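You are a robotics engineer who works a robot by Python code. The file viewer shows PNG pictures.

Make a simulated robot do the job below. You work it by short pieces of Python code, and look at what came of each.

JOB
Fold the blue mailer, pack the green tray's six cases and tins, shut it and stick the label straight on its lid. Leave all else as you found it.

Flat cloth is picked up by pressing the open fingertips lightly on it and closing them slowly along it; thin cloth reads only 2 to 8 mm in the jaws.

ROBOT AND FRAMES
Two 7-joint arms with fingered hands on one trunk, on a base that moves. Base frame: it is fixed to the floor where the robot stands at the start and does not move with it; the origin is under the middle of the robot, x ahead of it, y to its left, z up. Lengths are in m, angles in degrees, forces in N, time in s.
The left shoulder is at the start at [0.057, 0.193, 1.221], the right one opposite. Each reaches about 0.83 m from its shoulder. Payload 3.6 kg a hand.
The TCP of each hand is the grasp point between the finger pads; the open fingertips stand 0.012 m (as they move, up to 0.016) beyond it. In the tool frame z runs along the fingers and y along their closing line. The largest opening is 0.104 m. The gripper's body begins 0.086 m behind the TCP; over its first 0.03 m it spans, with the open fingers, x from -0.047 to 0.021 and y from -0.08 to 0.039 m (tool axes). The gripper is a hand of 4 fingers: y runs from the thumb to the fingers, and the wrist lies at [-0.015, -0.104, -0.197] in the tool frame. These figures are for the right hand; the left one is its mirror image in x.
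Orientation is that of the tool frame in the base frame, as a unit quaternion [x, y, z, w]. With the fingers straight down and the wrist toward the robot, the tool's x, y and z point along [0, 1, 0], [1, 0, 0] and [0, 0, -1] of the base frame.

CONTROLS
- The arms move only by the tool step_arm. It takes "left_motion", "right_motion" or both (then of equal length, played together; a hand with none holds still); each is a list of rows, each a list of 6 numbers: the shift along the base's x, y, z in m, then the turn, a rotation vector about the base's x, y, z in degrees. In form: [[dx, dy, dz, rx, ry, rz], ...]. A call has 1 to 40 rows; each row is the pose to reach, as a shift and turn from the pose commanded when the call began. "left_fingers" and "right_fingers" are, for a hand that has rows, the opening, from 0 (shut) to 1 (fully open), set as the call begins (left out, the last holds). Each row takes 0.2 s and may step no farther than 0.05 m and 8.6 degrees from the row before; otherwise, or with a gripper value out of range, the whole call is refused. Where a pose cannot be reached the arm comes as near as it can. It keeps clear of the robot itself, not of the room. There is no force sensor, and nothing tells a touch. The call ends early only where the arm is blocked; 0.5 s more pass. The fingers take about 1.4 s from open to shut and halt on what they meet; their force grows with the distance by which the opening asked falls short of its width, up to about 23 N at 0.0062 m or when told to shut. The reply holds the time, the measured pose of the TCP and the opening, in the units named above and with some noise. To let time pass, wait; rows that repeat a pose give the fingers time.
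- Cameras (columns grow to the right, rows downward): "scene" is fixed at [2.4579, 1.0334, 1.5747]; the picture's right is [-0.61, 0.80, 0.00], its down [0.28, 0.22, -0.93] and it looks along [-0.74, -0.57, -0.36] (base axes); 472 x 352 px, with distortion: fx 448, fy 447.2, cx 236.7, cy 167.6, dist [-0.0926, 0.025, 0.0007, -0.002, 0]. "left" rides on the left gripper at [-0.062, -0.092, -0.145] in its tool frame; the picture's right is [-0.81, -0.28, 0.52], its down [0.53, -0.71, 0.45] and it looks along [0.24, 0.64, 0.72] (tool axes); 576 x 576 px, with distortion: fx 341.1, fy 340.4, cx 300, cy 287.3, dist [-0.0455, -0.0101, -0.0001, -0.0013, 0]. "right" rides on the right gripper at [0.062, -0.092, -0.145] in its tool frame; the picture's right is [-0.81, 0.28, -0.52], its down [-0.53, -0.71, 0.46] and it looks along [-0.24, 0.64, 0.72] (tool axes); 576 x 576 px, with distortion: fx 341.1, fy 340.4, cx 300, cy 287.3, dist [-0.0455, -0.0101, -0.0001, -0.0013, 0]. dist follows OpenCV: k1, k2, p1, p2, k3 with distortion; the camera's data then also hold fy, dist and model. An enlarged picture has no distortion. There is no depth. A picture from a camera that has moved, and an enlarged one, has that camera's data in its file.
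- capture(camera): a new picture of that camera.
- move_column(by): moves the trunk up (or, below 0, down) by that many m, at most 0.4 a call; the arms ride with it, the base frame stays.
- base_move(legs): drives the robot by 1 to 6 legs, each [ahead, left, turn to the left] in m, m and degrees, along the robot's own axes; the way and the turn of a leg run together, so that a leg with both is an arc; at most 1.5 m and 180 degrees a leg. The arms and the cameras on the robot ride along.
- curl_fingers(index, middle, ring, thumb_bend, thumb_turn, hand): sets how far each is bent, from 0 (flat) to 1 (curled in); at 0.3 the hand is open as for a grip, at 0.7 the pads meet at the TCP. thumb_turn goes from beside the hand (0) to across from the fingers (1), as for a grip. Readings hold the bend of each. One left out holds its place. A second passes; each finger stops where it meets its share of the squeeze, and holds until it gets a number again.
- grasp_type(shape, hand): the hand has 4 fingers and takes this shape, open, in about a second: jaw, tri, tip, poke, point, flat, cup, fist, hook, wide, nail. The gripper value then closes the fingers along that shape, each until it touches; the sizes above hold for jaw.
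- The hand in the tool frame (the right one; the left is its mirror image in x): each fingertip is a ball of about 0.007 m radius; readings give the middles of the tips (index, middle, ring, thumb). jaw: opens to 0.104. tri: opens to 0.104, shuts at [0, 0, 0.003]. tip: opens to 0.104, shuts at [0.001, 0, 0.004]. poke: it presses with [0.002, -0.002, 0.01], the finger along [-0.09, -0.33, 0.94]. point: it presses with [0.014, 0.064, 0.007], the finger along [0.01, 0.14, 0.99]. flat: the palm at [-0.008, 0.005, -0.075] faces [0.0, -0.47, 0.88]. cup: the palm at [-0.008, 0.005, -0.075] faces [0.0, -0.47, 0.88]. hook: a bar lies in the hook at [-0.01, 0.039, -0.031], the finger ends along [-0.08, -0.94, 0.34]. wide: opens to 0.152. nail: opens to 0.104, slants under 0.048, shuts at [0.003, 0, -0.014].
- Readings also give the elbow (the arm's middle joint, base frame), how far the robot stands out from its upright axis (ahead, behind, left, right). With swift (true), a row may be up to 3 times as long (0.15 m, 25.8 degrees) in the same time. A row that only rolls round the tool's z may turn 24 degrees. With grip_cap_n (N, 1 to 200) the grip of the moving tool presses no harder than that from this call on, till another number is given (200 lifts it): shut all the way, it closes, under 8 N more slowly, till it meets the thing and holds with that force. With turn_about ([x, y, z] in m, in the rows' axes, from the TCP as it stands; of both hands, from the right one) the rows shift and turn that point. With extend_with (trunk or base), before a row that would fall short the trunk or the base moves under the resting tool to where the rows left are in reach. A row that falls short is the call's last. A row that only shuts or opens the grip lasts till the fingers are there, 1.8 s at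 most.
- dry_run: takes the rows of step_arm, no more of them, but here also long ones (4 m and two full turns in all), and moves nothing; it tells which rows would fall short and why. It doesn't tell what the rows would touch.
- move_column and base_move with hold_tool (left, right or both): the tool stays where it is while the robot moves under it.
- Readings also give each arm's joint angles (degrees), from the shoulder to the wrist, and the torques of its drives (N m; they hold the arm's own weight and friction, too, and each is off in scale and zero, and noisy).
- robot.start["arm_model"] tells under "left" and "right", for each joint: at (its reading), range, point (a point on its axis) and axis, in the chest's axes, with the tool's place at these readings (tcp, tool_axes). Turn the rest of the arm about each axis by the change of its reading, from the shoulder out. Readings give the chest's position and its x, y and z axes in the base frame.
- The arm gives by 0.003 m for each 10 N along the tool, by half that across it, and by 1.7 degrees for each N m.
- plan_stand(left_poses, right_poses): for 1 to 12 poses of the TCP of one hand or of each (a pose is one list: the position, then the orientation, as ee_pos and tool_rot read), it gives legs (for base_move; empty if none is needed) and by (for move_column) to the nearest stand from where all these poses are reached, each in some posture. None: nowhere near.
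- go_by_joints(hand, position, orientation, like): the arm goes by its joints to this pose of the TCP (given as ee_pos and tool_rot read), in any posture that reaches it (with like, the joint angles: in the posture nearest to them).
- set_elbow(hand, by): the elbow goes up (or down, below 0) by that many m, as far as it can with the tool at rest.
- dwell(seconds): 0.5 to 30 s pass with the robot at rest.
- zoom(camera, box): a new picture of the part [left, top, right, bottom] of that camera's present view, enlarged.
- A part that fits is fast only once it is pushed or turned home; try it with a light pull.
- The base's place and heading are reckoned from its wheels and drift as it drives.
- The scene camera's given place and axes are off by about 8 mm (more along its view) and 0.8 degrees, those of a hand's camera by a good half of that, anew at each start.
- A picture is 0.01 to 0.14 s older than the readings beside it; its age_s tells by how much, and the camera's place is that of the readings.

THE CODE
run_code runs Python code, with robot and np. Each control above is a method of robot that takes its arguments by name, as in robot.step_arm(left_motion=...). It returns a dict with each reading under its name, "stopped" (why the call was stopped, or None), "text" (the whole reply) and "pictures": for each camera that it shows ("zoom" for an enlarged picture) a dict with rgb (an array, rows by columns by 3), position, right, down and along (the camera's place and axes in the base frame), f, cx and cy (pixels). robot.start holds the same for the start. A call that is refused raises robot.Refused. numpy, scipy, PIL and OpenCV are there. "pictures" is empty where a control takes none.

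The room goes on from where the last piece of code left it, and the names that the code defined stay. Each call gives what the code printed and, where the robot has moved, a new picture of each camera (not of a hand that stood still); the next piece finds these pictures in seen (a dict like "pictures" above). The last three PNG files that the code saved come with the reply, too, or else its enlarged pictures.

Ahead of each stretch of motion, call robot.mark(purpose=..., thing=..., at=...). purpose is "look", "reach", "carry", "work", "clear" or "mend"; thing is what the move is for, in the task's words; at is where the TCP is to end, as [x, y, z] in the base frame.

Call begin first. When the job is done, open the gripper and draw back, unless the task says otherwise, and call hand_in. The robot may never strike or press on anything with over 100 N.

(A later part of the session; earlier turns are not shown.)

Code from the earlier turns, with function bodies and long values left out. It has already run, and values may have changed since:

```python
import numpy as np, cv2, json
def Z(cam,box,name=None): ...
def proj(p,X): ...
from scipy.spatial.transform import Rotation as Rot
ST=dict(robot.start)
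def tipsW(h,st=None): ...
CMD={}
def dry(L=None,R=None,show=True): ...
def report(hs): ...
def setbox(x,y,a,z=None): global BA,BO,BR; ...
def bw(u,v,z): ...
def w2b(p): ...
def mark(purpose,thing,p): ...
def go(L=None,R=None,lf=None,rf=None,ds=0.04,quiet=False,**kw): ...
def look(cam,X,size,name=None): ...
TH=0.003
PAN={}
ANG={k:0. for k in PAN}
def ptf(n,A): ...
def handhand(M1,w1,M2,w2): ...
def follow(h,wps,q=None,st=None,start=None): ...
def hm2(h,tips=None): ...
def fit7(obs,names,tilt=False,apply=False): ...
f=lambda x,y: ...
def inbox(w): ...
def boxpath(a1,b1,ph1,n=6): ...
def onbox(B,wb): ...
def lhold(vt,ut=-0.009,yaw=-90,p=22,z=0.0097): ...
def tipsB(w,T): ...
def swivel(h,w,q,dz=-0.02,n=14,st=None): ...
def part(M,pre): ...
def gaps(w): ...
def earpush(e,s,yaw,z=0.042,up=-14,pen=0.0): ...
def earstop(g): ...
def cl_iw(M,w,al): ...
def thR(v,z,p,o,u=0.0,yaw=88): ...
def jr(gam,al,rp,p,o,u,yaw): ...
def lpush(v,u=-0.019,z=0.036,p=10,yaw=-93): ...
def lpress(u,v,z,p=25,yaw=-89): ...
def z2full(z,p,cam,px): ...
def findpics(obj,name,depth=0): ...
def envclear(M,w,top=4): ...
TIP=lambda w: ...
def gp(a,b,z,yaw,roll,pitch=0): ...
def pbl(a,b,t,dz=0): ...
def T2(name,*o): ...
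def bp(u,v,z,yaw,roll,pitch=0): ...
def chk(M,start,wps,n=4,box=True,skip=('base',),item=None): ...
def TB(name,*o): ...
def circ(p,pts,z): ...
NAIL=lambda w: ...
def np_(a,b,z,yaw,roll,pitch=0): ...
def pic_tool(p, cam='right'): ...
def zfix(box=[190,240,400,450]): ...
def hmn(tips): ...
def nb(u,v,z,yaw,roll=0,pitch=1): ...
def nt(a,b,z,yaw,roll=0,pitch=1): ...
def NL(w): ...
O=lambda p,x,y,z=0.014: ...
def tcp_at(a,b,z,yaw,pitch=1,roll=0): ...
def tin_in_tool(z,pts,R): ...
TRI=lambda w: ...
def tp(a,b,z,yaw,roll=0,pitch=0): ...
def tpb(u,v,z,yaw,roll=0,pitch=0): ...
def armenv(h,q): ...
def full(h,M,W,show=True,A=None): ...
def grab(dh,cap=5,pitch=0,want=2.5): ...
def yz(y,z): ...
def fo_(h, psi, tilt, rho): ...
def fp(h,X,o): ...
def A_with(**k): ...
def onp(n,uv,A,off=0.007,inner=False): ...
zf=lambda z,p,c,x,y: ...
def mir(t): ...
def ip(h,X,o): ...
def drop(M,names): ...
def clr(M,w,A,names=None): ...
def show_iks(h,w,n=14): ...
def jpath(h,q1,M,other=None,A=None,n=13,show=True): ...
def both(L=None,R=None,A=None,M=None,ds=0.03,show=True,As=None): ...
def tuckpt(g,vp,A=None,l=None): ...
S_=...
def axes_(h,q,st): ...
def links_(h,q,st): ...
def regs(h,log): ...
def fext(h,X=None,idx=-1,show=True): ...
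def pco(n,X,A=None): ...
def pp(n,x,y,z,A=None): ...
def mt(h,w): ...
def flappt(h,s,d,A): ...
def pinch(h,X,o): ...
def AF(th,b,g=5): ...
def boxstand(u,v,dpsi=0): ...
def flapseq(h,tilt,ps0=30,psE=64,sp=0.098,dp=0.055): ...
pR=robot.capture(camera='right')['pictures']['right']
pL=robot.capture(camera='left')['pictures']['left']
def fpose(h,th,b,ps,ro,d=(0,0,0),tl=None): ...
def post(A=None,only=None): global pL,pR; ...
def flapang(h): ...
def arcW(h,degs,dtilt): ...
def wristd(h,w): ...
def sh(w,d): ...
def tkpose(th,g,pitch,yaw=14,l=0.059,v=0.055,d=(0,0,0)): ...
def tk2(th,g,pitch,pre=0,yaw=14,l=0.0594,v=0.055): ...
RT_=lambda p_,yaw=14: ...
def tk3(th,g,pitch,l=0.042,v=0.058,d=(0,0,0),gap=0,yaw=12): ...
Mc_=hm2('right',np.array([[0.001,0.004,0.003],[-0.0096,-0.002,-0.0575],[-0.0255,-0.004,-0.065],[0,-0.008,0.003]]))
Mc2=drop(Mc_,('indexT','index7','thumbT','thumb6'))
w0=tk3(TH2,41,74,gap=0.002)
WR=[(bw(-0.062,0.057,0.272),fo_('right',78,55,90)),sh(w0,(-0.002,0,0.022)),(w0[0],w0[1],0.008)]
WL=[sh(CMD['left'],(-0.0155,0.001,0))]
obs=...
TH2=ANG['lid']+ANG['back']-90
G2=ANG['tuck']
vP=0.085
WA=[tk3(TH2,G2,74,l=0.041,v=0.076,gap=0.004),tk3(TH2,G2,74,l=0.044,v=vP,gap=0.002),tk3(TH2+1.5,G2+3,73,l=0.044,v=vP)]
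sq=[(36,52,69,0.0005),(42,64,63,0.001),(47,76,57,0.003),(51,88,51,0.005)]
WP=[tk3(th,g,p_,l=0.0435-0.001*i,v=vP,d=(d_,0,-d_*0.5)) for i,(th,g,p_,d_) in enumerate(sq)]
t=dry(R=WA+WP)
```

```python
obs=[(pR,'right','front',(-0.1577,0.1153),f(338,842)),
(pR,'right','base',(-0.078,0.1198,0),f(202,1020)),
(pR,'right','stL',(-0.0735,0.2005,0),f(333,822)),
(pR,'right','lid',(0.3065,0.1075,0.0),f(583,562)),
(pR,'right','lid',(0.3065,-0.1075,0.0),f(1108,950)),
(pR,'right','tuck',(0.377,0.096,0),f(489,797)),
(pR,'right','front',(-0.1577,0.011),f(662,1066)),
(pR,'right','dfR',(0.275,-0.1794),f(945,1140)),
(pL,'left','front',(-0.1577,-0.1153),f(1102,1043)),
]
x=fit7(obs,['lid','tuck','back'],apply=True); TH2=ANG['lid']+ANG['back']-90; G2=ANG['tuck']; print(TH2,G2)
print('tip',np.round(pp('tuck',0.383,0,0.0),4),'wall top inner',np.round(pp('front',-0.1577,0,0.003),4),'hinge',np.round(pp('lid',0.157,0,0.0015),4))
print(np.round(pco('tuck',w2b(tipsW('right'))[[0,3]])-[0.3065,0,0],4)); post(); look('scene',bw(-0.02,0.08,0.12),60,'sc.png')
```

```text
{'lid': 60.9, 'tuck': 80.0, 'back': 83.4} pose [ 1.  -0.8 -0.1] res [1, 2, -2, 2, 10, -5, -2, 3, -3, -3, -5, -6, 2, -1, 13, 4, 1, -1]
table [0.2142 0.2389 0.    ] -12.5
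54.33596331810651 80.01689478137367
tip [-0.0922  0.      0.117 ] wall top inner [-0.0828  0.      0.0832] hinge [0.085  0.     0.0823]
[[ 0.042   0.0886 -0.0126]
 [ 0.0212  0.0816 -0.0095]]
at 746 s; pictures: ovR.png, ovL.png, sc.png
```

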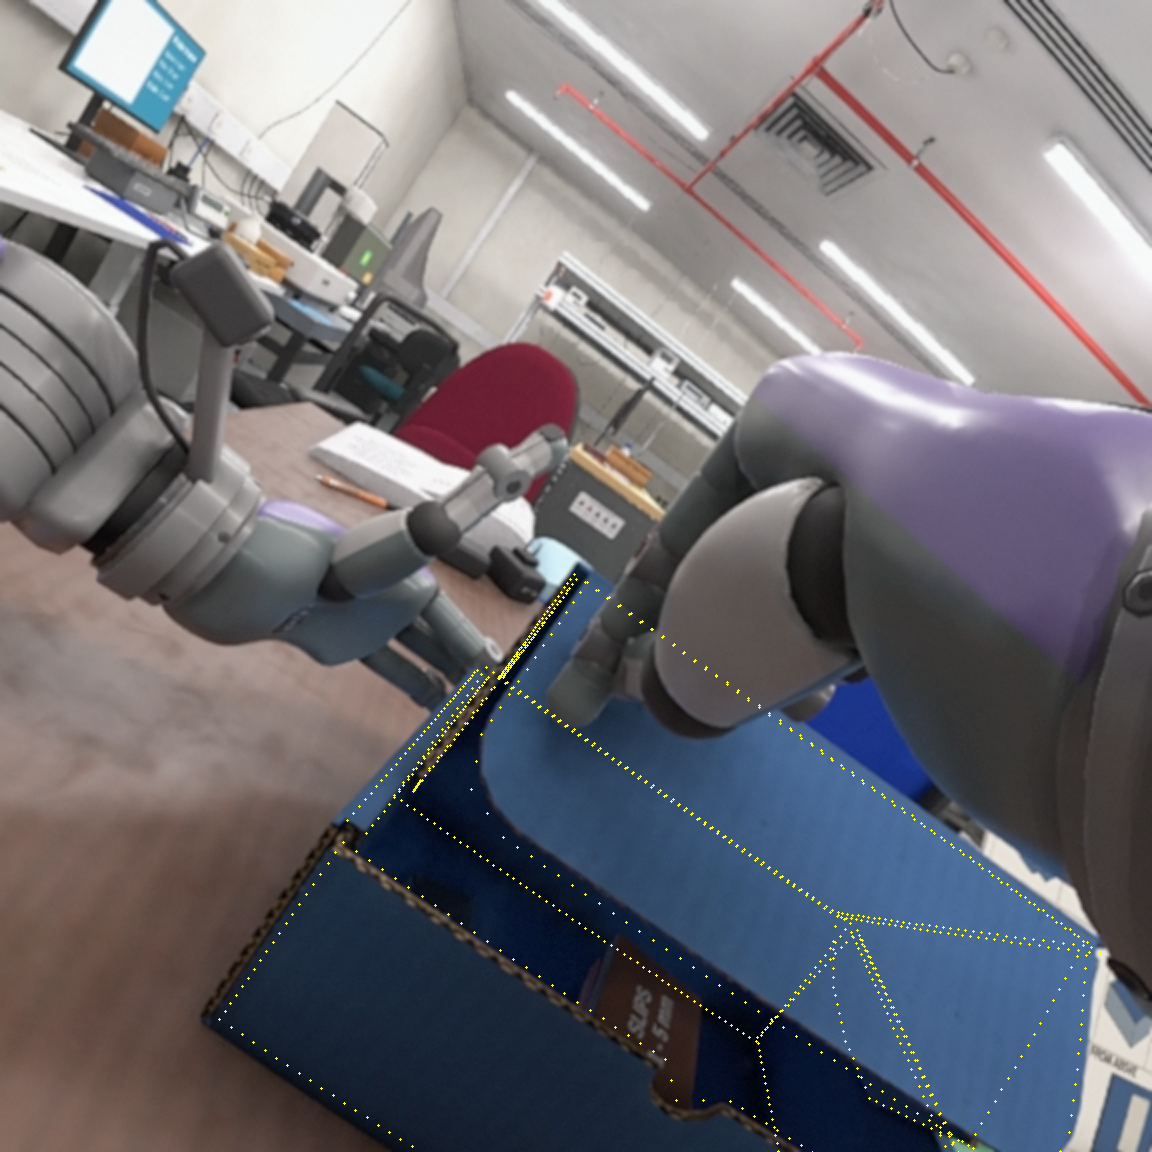

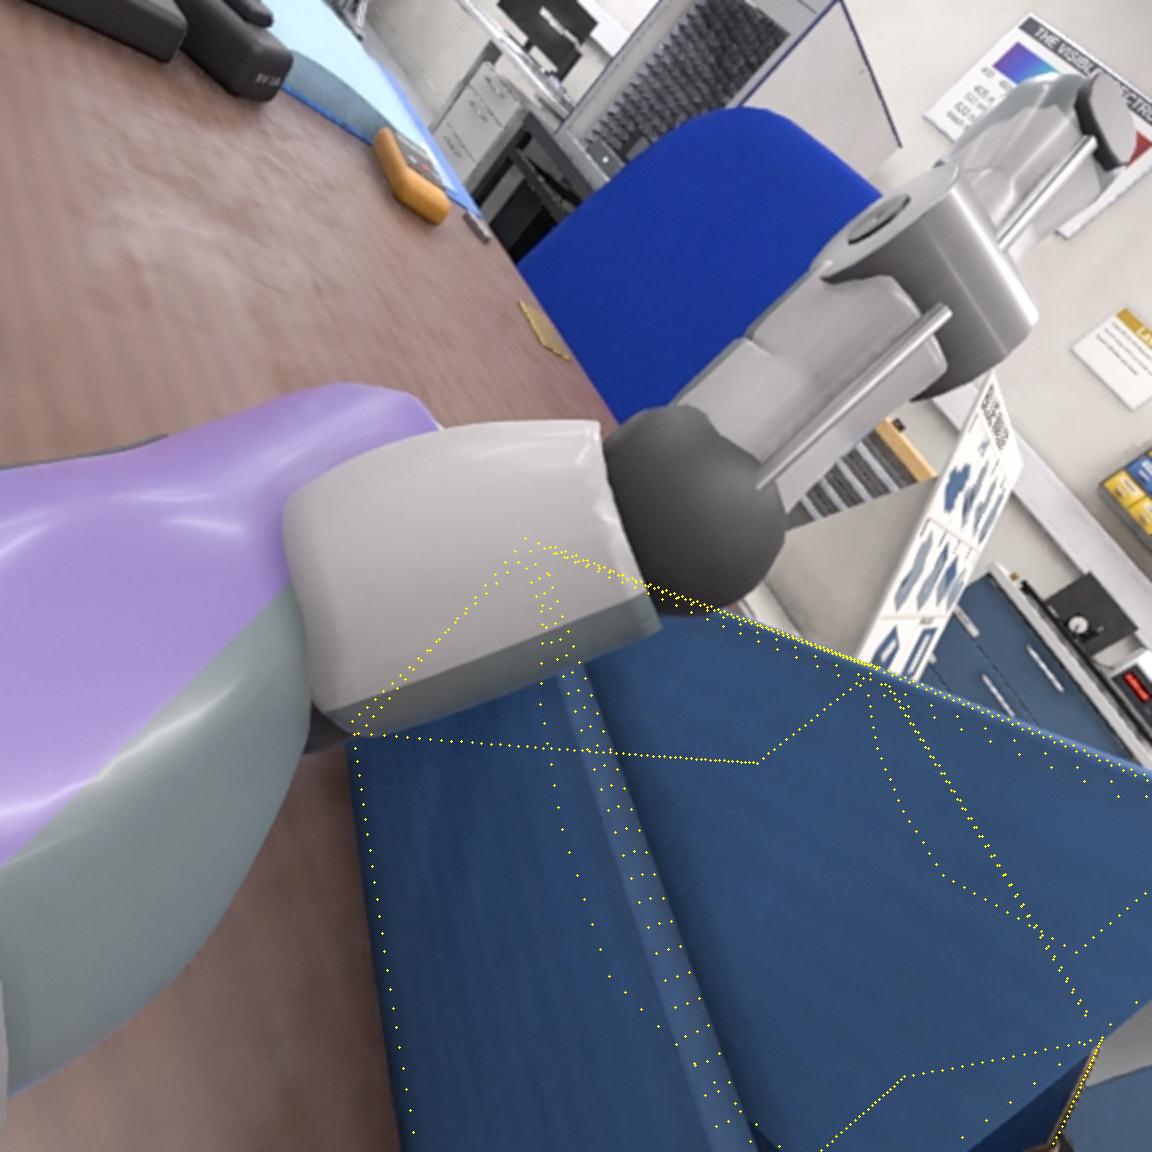

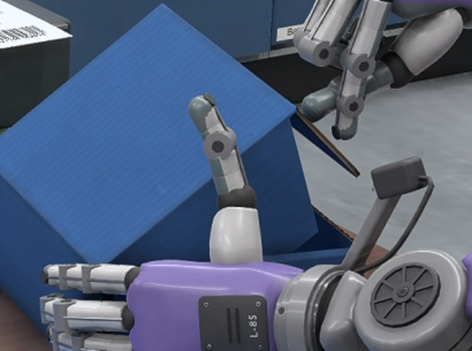

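```python
ANG.update(AF(53.3,88,82)); A0_=dict(ANG); w00=CMD['right']
def withpanel(w,n,A0,A1,d=(0,0,0),dpitch=0):
    R0_,t0=ptf(n,A0); R1,t1=ptf(n,A1); D=R1@R0_.T
    X=D@(w2b(w[0])-t0)+t1+np.array(d); return (bw(*X),Rot.from_rotvec(BR@[0,1,0]*np.radians(dpitch)).as_matrix()@BR@D@BR.T@w[1])
sq=[(54,89,0.0005,0),(55,95.5,0.001,0),(56,102,0.0015,1)]
WP=[withpanel(w00,'tuck',A0_,AF(th,88,g),(d_,0,0),dp_) for th,g,d_,dp_ in sq]; Mr=hm2('right')
for s_,w,(q,e_,a) in zip(sq,WP,follow('right',WP)): print(s_,np.round(w2b(w[0]),3),round(float(np.degrees(np.arcsin(-w[1][2,2])))),clr(Mr,w,ANG,['front','stL','owL']),handhand(hm2('left'),CMD['left'],Mr,w)[0],armenv('right',q)[0],np.round(pp('tuck',0.383,0,0.0,AF(s_[0],88,s_[1])),3))
t=dry(R=WP)
if t.startswith('every'):
    mark('work','tuck flap of the blue mailer',WP[-1][0]); r=go(R=WP,ds=0.02)
    fext('right',np.array(ST['right_ee_pos'])); fext('left'); ANG.update(AF(56,88,102)); print(np.round(pco('tuck',w2b(tipsW('right'))[[0,3]])-[0.3065,0,0],4)); post(); look('scene',bw(-0.02,0.08,0.12),60,'sc.png')
```

```text
(54, 89, 0.0005, 0) [-0.06   0.085  0.148] 43 (51.4, 'front', 'indexT') 103 145 [-0.083  0.     0.11 ]
(55, 95.5, 0.001, 0) [-0.058  0.085  0.143] 36 (45.6, 'front', 'indexT') 103 121 [-0.076  0.     0.102]
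(56, 102, 0.0015, 1) [-0.056  0.085  0.138] 30 (41.0, 'front', 'indexT') 102 93 [-0.069  0.     0.095]
every row is in reach
right t 747.2 box [-0.0583  0.0848  0.1393] err mm [-2.6  0.1  1.5] deg [ 0.  -0.2  0.3] open 0.0 bend [0.76, 1.0, 1.0, 0.76, 1.0]
   q [82.5, 32.5, -86.3, 124.8, -46.3, -75.0, 83.5] tau [10.76, 1.9, 4.89, 1.39, -0.12, -0.15, -0.01]
   tips [[0.005, -0.0128, -0.0034], [-0.0089, -0.0009, -0.0573], [-0.0251, -0.0043, -0.0651], [-0.0057, 0.0107, -0.0053]]
right F (box axes) [ 5.7  0.8 -5. ] +- [0.7 0.4 0.2] misfit [ 0.3 -2.4  0.6  0.7  1.  -0.7 -1.1]
left F (box axes) [-3.9 -1.7 -0. ] +- [0.4 0.5 0.2] misfit [ 1.8 -1.3 -3.8 -2.2  1.2  1.   0.4]
[[ 0.0447  0.0871 -0.012 ]
 [ 0.0198  0.0803 -0.0096]]
at 747 s; pictures: scene, right, ovR.png, ovL.png, sc.png
```

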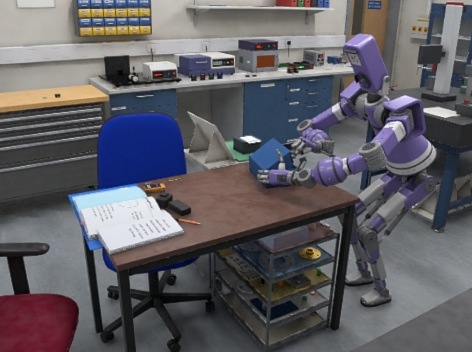

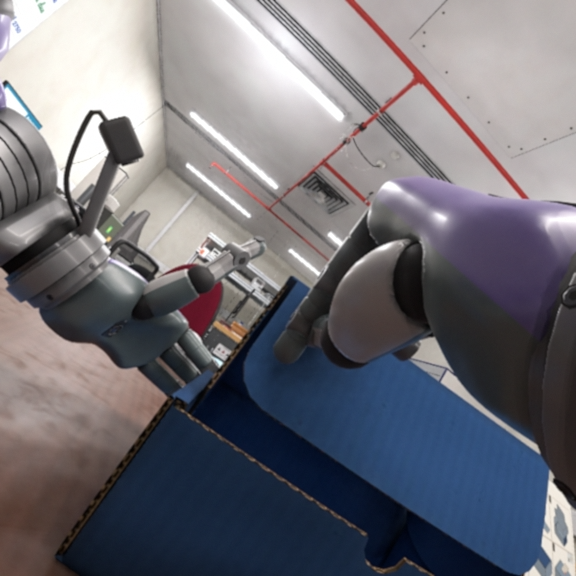

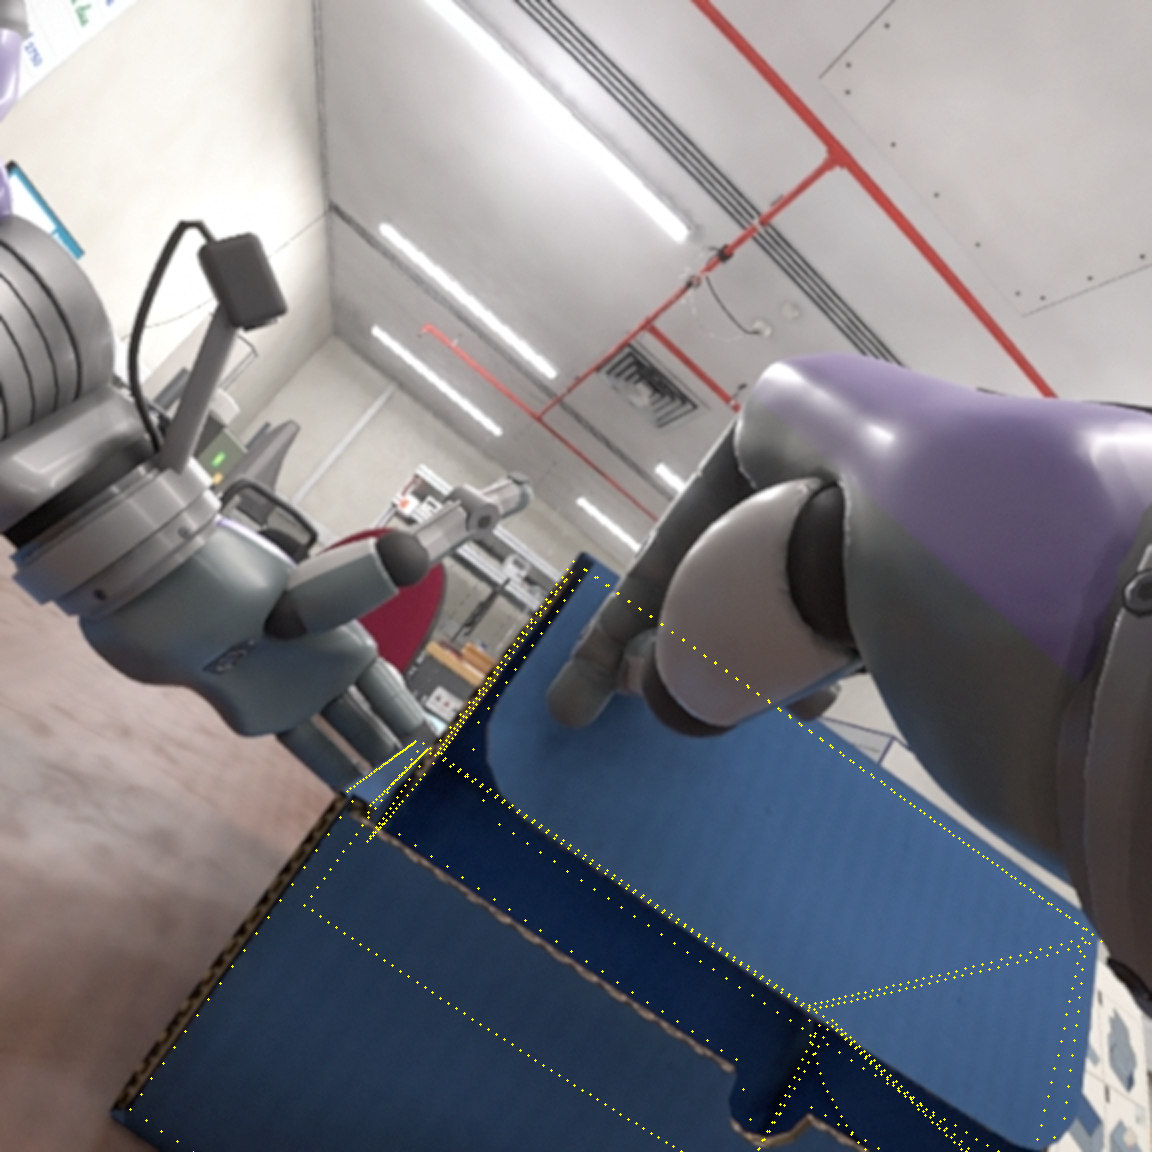

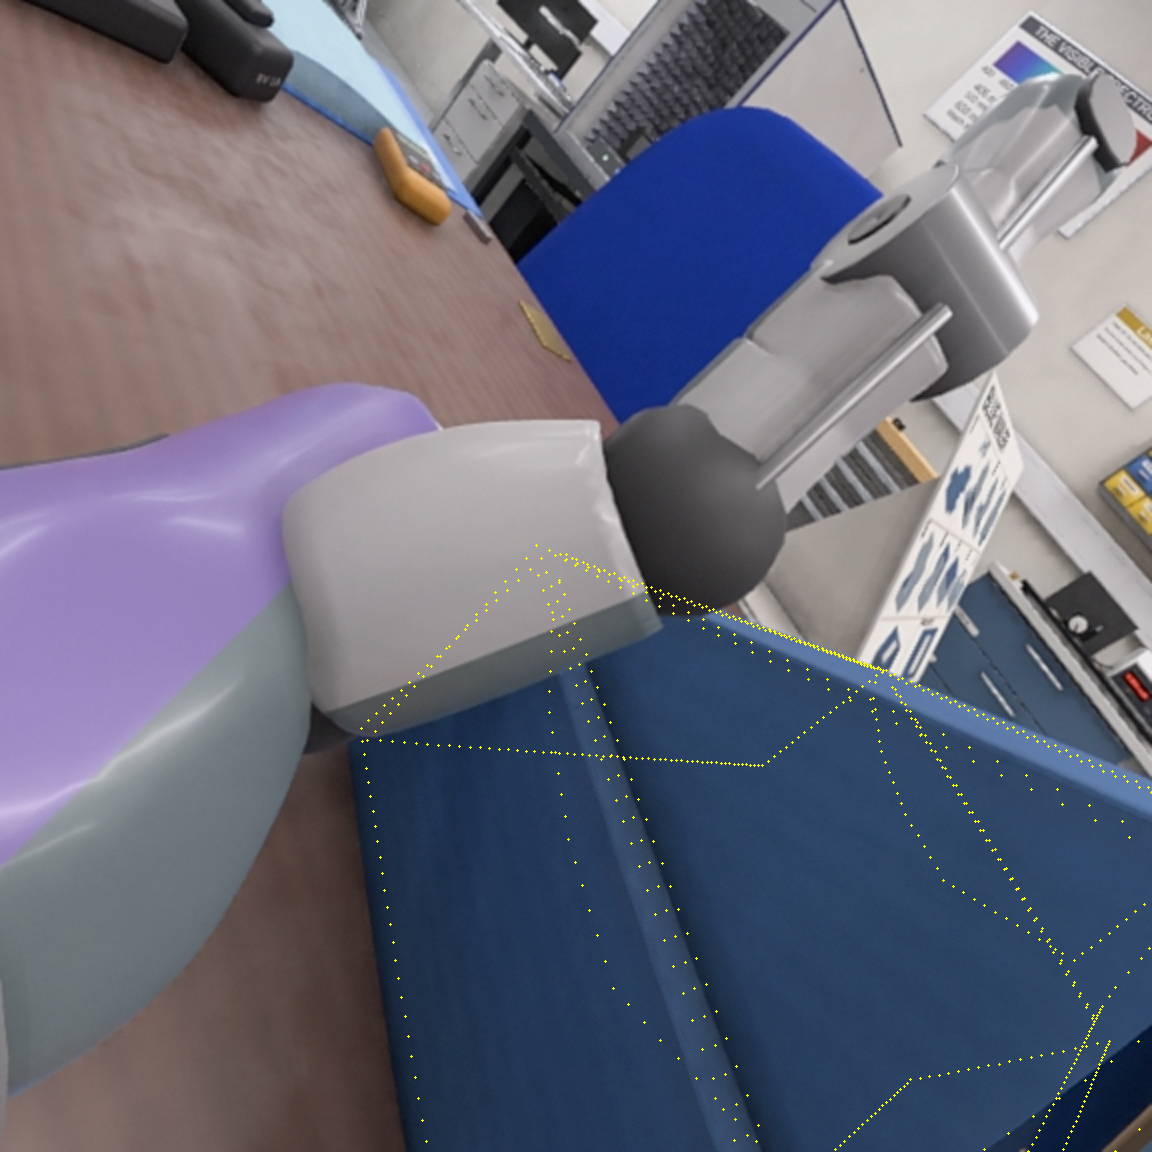

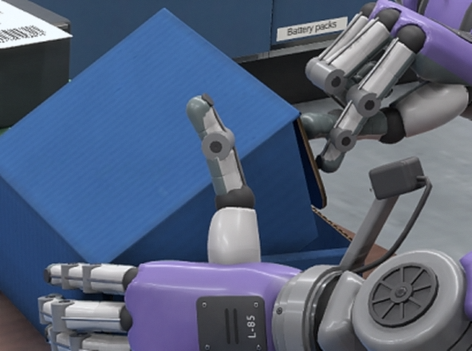

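```python
ANG.update(AF(55,88,101.5)); A0_=dict(ANG); w00=CMD['right']; Mr=hm2('right')
sq=[(59,102,0,2),(63,101,0,4),(66.5,99.5,0,6),(69,98,0,7)]
WP=[withpanel(w00,'tuck',A0_,AF(th,88,g),(d_,0,0),dp_) for th,g,d_,dp_ in sq]
for s_,w,(q,e_,a) in zip(sq,WP,follow('right',WP)): print(s_,np.round(w2b(w[0]),3),round(float(np.degrees(np.arcsin(-w[1][2,2])))),clr(Mr,w,ANG,['front','stL','owL']),armenv('right',q)[0],np.round(pp('tuck',0.381,0,0.0,AF(s_[0],88,s_[1])),3),np.round(w2b(w[0]+w[1]@np.array(ST['right_fingertips'][0])),3))
t=dry(R=WP)
if t.startswith('every') and clr(Mr,WP[-1],ANG,['front','stL','owL'])[0]>1:
    mark('work','tuck flap of the blue mailer',WP[-1][0]); r=go(R=WP,ds=0.02)
    fext('right',np.array(ST['right_ee_pos'])); fext('left'); ANG.update(AF(69,88,98)); print(np.round(pco('tuck',w2b(tipsW('right'))[[0,3]])-[0.3065,0,0],4)); post(); look('scene',bw(-0.02,0.08,0.1),60,'sc.png')
```

```text
(59, 102, 0, 2) [-0.059  0.085  0.128] 27 (30.2, 'front', 'indexT') 76 [-0.069  0.     0.089] [-0.068  0.087  0.118]
(63, 101, 0, 4) [-0.062  0.085  0.118] 26 (19.7, 'front', 'indexT') 65 [-0.07   0.     0.079] [-0.072  0.087  0.107]
(66.5, 99.5, 0, 6) [-0.065  0.085  0.109] 26 (10.6, 'front', 'indexT') 59 [-0.072  0.     0.07 ] [-0.074  0.087  0.099]
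(69, 98, 0, 7) [-0.067  0.085  0.103] 26 (4.3, 'front', 'indexT') 54 [-0.073  0.     0.064] [-0.076  0.087  0.092]
every row is in reach
right t 748.5 box [-0.0683  0.0844  0.1028] err mm [-1.4 -0.3 -0. ] deg [ 0.2 -0.3  0.3] open 0.0 bend [0.75, 1.0, 1.0, 0.74, 1.0]
   q [78.1, 32.1, -90.2, 119.6, -58.2, -74.9, 90.0] tau [11.13, 0.72, 5.34, 3.19, -0.44, -0.23, -0.06]
   tips [[0.0037, -0.0095, -0.0017], [-0.0092, -0.0022, -0.0567], [-0.0251, -0.0043, -0.0651], [-0.0065, 0.0071, -0.0029]]
right F (box axes) [ 3.7  0.3 -2.7] +- [0.6 0.4 0.2] misfit [-0.1  0.  -0.4 -1.  -0.6 -0.3  1.2]
left F (box axes) [-2.2 -2.4 -0.3] +- [0.4 0.5 0.2] misfit [ 1.4 -0.4 -2.  -0.5 -0.2  0.5  2.6]
[[ 0.0446  0.0863 -0.0087]
 [ 0.0269  0.0788 -0.0047]]
at 753 s; pictures: scene, right, left, ovR.png, ovL.png, sc.png
```

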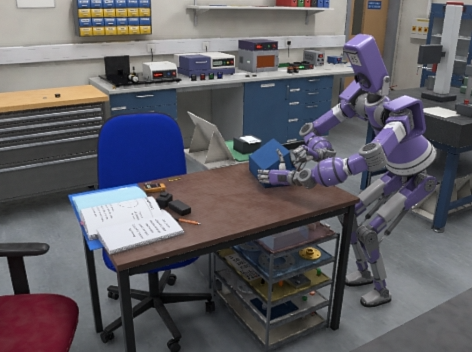

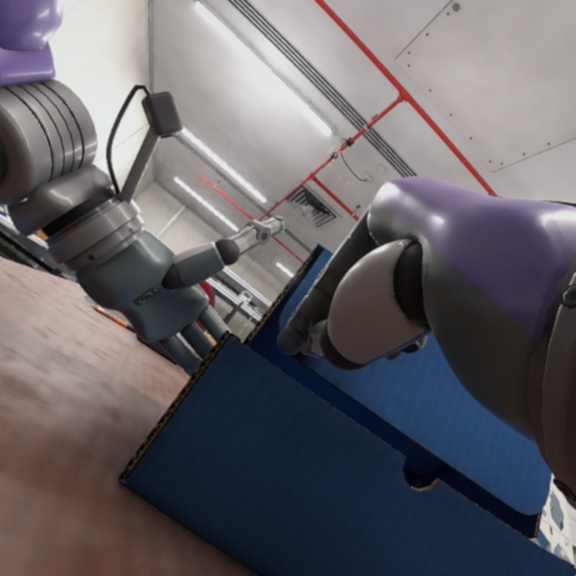

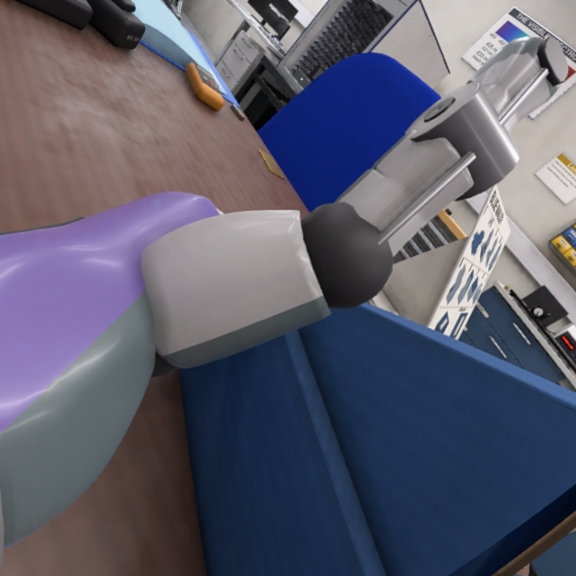

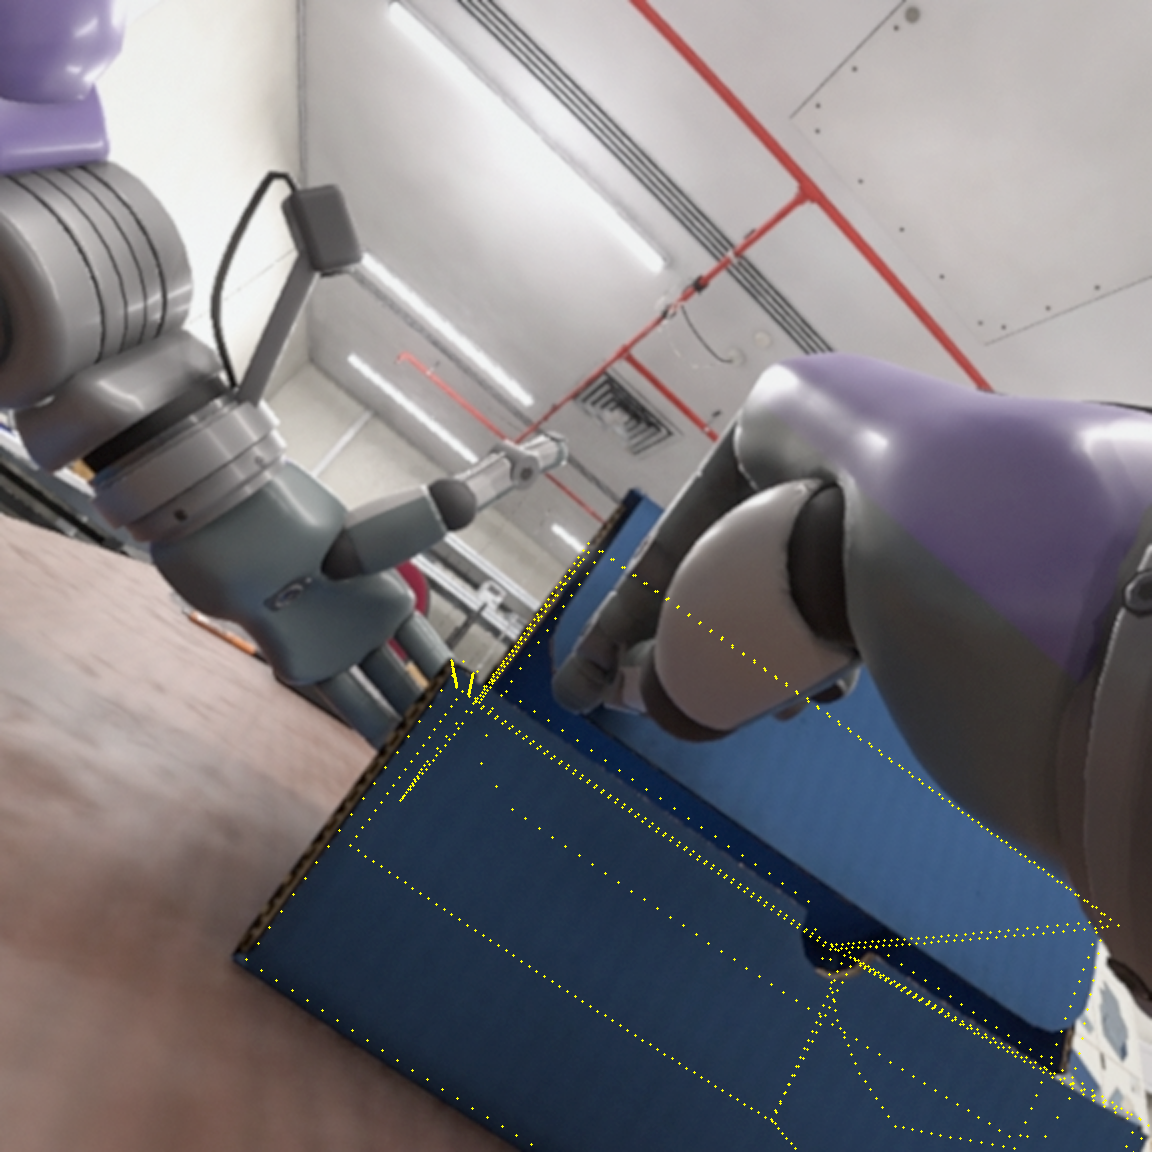

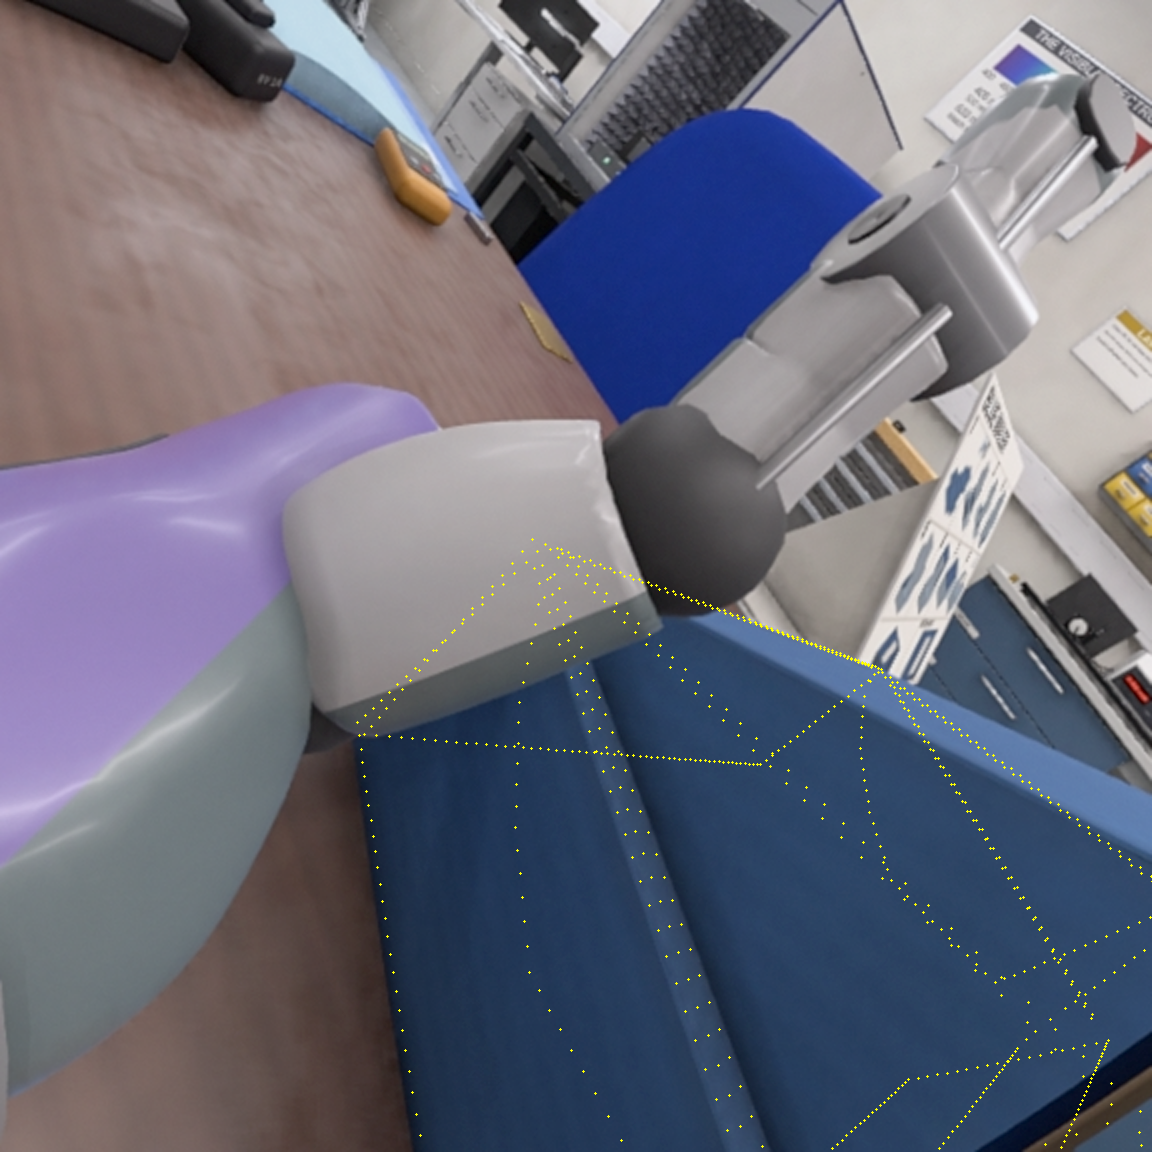

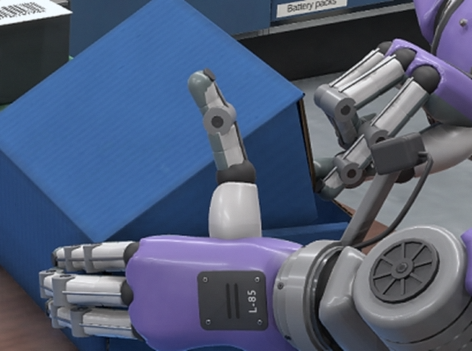

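```python
import inspect
A0=AF(56.5,88,110)
post(A0)
pS=look('scene',bw(0,0,0.08),110,'sc.png')
report(['left','right']); fext('right'); fext('left')
print({k:(np.round(np.array(PAN[k]['poly']),4).tolist()) for k in ['front','back','lid','tuck','dfL','dfR']})
```

```text
left t 748.5 box [0.0439 0.0915 0.0672] err mm [ 1.5 -0.8 -0.8] deg [-0.   0.1 -0.2] open 0.1317 bend [0.34, 0.3, 0.3, 0.37, 0.08]
   q [104.9, 39.5, -101.3, 74.7, 25.9, 21.7, 132.7] tau [13.12, 0.16, 6.38, 2.05, -0.06, 1.16, -0.22]
   tips [[-0.0076, 0.0534, 0.0044], [0.0119, 0.0591, 0.0038], [0.028, 0.0605, -0.0006], [-0.1055, -0.0141, -0.082]]
right t 748.5 box [-0.0683  0.0844  0.1028] err mm [-1.4 -0.3 -0. ] deg [ 0.2 -0.3  0.3] open 0.0 bend [0.75, 1.0, 1.0, 0.74, 1.0]
   q [78.1, 32.1, -90.2, 119.6, -58.2, -74.9, 90.0] tau [11.13, 0.72, 5.34, 3.19, -0.44, -0.23, -0.06]
   tips [[0.0037, -0.0095, -0.0017], [-0.0092, -0.0022, -0.0567], [-0.0251, -0.0043, -0.0651], [-0.0065, 0.0071, -0.0029]]
right F (box axes) [ 3.8  0.3 -2.8] +- [0.6 0.4 0.2] misfit [-0.1  0.  -0.6 -1.2 -0.8 -0.2  0.8]
left F (box axes) [-2.2 -2.4 -0.3] +- [0.4 0.5 0.2] misfit [ 1.4 -0.4 -2.  -0.5 -0.2  0.5  2.6]
{'front': [[-0.0757, -0.1153], [-0.0757, 0.1153], [-0.1577, 0.1153], [-0.1577, 0.011], [-0.148, 0.0], [-0.1577, -0.011], [-0.1577, -0.1153]], 'back': [[0.0757, -0.1153], [0.0757, 0.1153], [0.157, 0.1153], [0.157, -0.1153]], 'lid': [[0.157, -0.1075], [0.157, 0.1075], [0.3065, 0.1075], [0.3065, -0.1075]], 'tuck': [[0.3065, -0.1027], [0.3065, 0.1027], [0.365, 0.1027], [0.378, 0.097], [0.383, 0.084], [0.383, -0.084], [0.378, -0.097], [0.365, -0.1027]], 'dfL': [[0.159, 0.1075], [0.163, 0.122], [0.176, 0.143], [0.197, 0.163], [0.222, 0.1794], [0.275, 0.1794], [0.301, 0.1075]], 'dfR': [[0.159, -0.1075], [0.163, -0.122], [0.176,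 -0.143], [0.197, -0.163], [0.222, -0.1794], [0.275, -0.1794], [0.301, -0.1075]]}
at 758 s; pictures: ovR.png, ovL.png, sc.png
```

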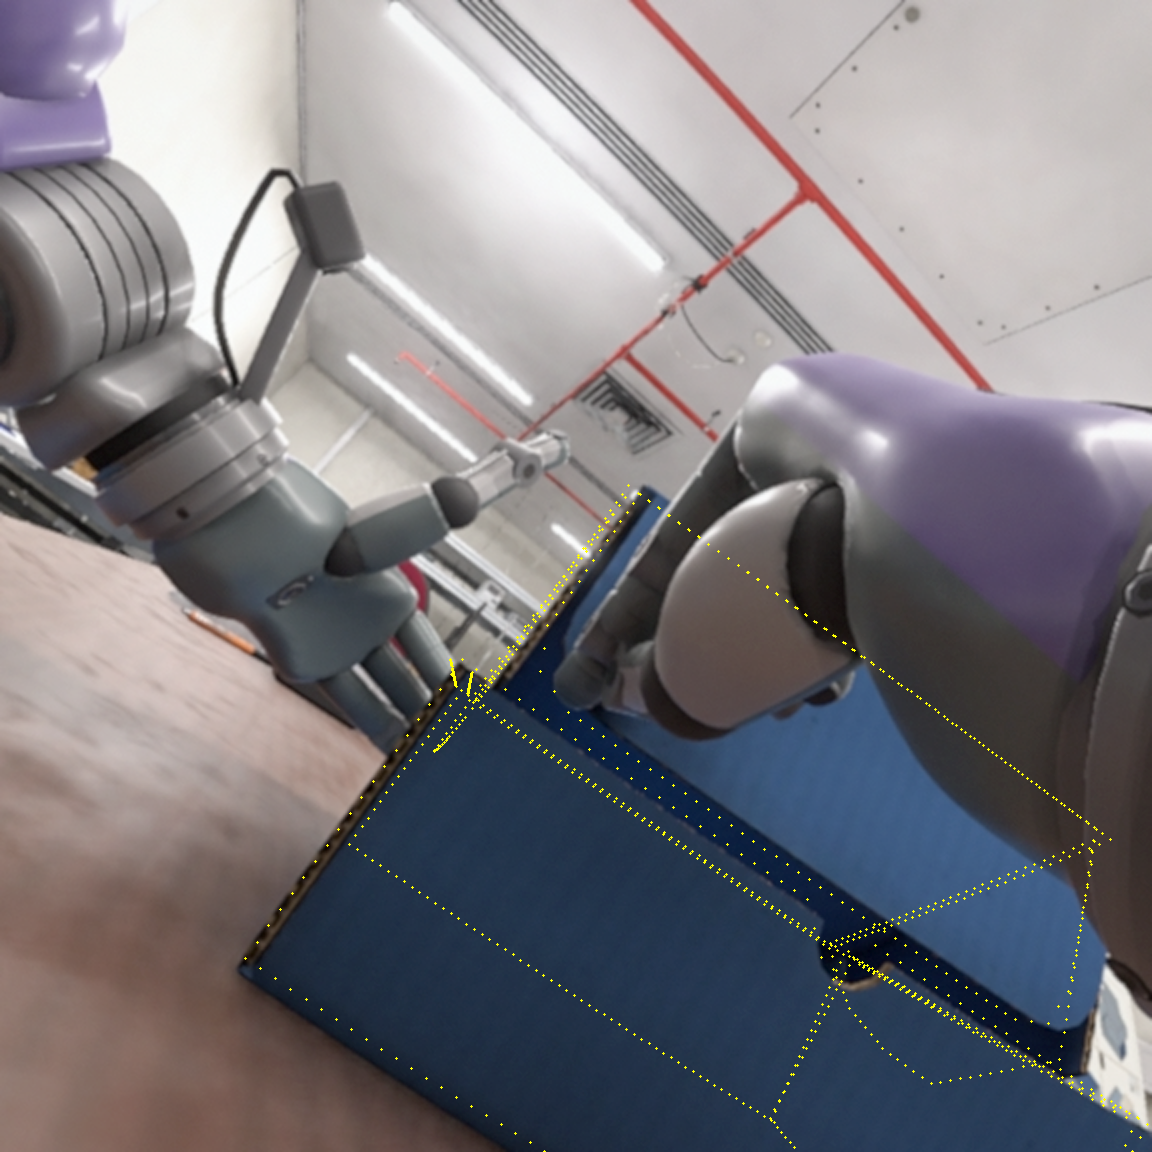

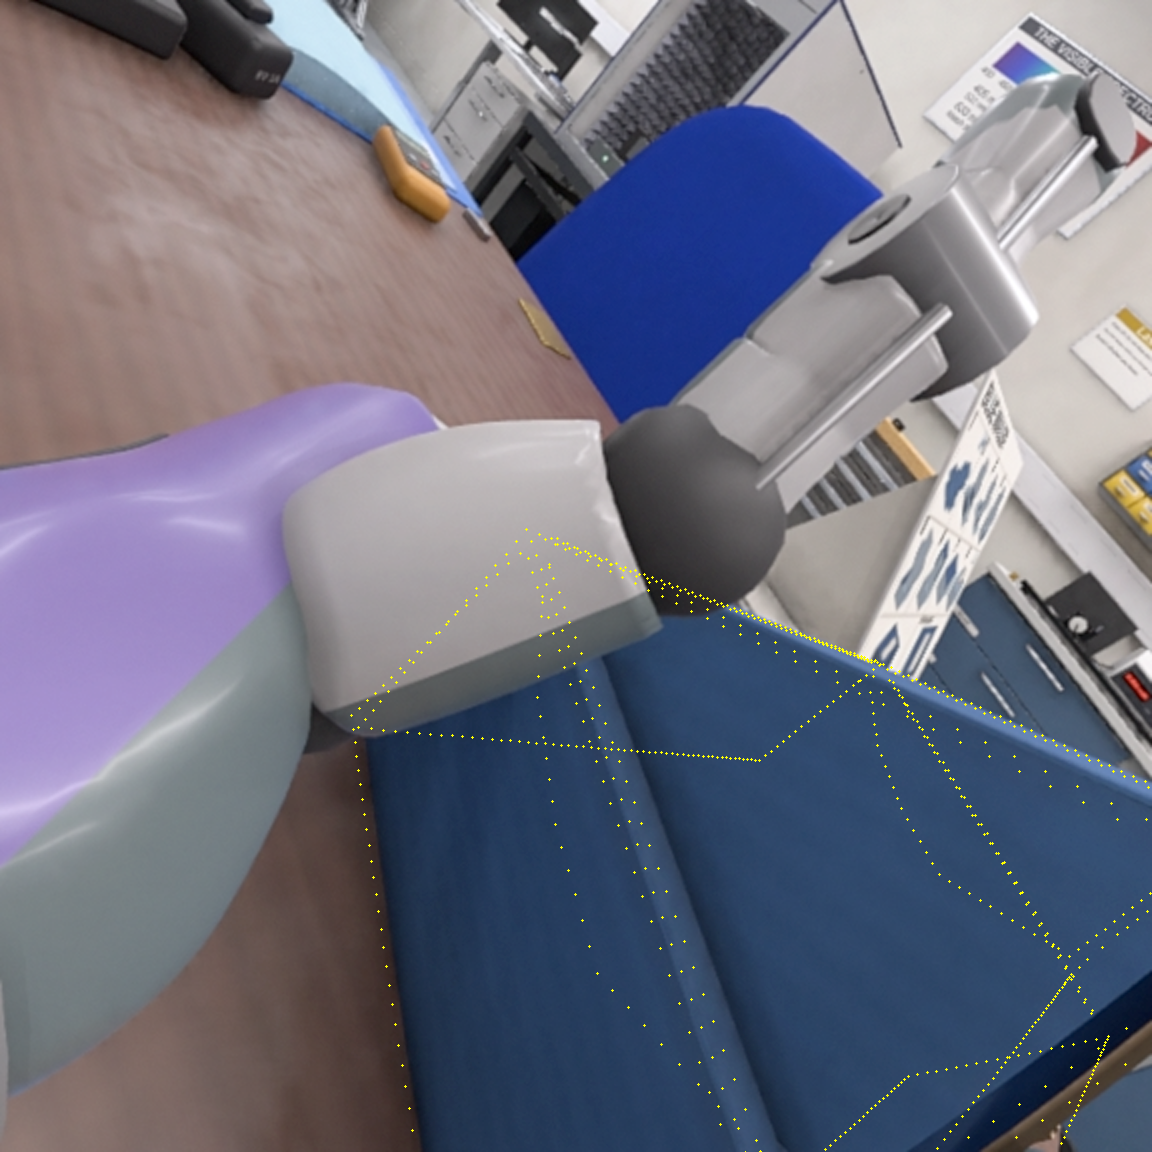

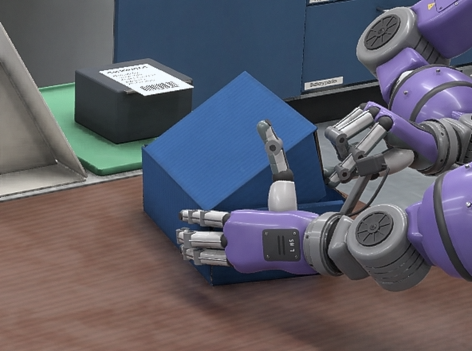

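```python
print(TH, S_)
z1=Z('right',[210,230,370,390],'z1.png'); z2=Z('right',[440,440,576,576],'z2.png'); z3=Z('left',[416,416,576,576],'z3.png')
```

```text
0.003 ['lid', 'tuck', 'dfL', 'dfR', 'back', 'stL', 'stR', 'front']
at 761 s; pictures: z1.png, z2.png, z3.png
```

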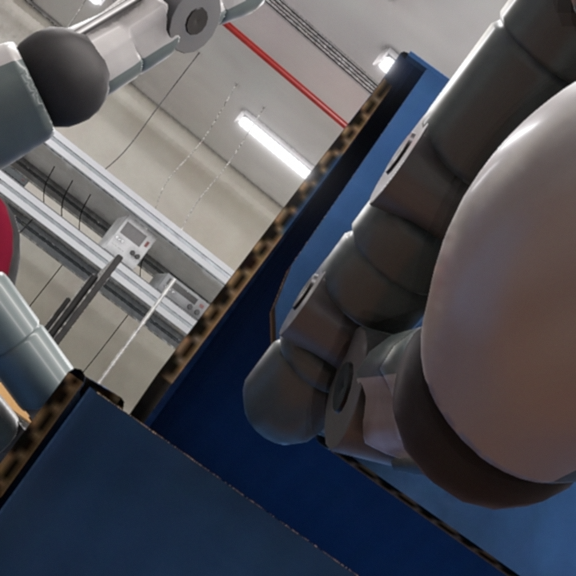

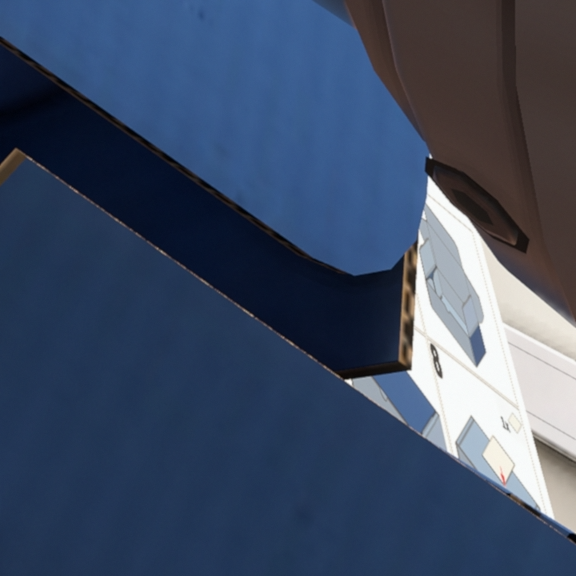

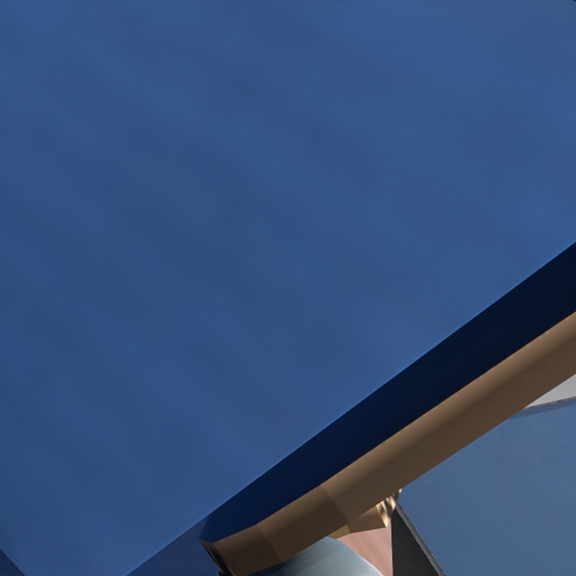

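```python
def zf(z,px,cam,pfull):
    # zoom pixel -> full picture pixel through the ray
    d=z['along']+np.array(z['right'])*(px[0]-z['cx'])/z['f']+np.array(z['down'])*(px[1]-z['cy'])/z.get('fy',z['f'])
    return proj(pfull,np.array(z['position'])+0.2*np.array(d))[0]
for z,pts in((z1,[(400,55),(411,52),(283,280),(273,340),(88,386)]),(z2,[(307,255),(355,275),(395,268),(417,240),(410,368),(18,150)])):
    print([np.round(2*zf(z,p,'right',pR)+1).tolist() for p in pts])
```

```text
[[643.0, 491.0], [649.0, 489.0], [578.0, 617.0], [572.0, 650.0], [469.0, 676.0]]
[[1041.0, 1014.0], [1066.0, 1022.0], [1086.0, 1017.0], [1098.0, 1001.0], [1089.0, 1067.0], [887.0, 965.0]]
at 761 s; pictures: none, as the robot has not moved
```

```python
ANG.update(AF(56.5,88,110))
Lt=0.074
obs=[(pR,'right','lid',(0.3065,0.1075,0.0),f(643,491)),
     (pR,'right','front',(-0.1577,0.1153,0.0),f(456,668)),
     (pR,'right','front',(-0.0757,0.1153,0.0),f(240,966)),
     (pR,'right','tuck',(0.3065+Lt,-0.084,0.0),f(1066,1022)),
     (pR,'right','tuck',(0.3065+Lt-0.018,-0.1027,0.0),f(1098,1001)),
     (pR,'right','tuck',(0.3065+Lt-0.018,0.1027,0.0),f(578,617)),
     (pR,'right','tuck',(0.3065+Lt-0.005,0.097,0.0),f(572,650)),
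     (pR,'right','front',(-0.1577,-0.011,0.0),f(887,965)),
    ]
x=fit7(obs,['lid','tuck'])
x=fit7(obs,['lid','tuck'],tilt=True)
A1=A_with(lid=x[0],tuck=x[1])
print('theta',ANG['back']+x[0]-90)
for n,X in zip(['index','middle','ring','thumb'],tipsW('right')): print(n,np.round(w2b(X),4),np.round(pco('tuck',w2b(X),A1)-[0.3065,0,0],4))
print('tuck tip',np.round(pp('tuck',0.3065+Lt,0,0,A1),4),'crease',np.round(pp('lid',0.3065,0,0,A1),4))
```

```text
{'lid': 63.7, 'tuck': 99.1} pose [ 1.  -2.1  0.6] res [-3, -1, 8, 0, 6, 3, 0, 0, 5, -5, -3, -3, -2, 3, 0, -5]
{'lid': 61.5, 'tuck': 103.2} pose [-2.8 -2.3 -1.4  1.2  1.2 -4.6] res [0, 1, 6, -1, 0, 1, -2, 1, 5, -2, -1, -5, -1, 0, -1, 1]
theta 54.92474508809735
index [-0.0745  0.0863  0.0947] [ 0.082   0.0863 -0.0055]
middle [-0.1179  0.0672  0.1264] [ 0.0688  0.0672 -0.0576]
ring [-0.1231  0.0502  0.1295] [ 0.0679  0.0502 -0.0636]
thumb [-0.0667  0.0788  0.111 ] [ 0.064   0.0788 -0.0044]
tuck tip [-0.0664  0.      0.1001] crease [-0.0365  0.      0.1694]
at 761 s; pictures: none, as the robot has not moved
```

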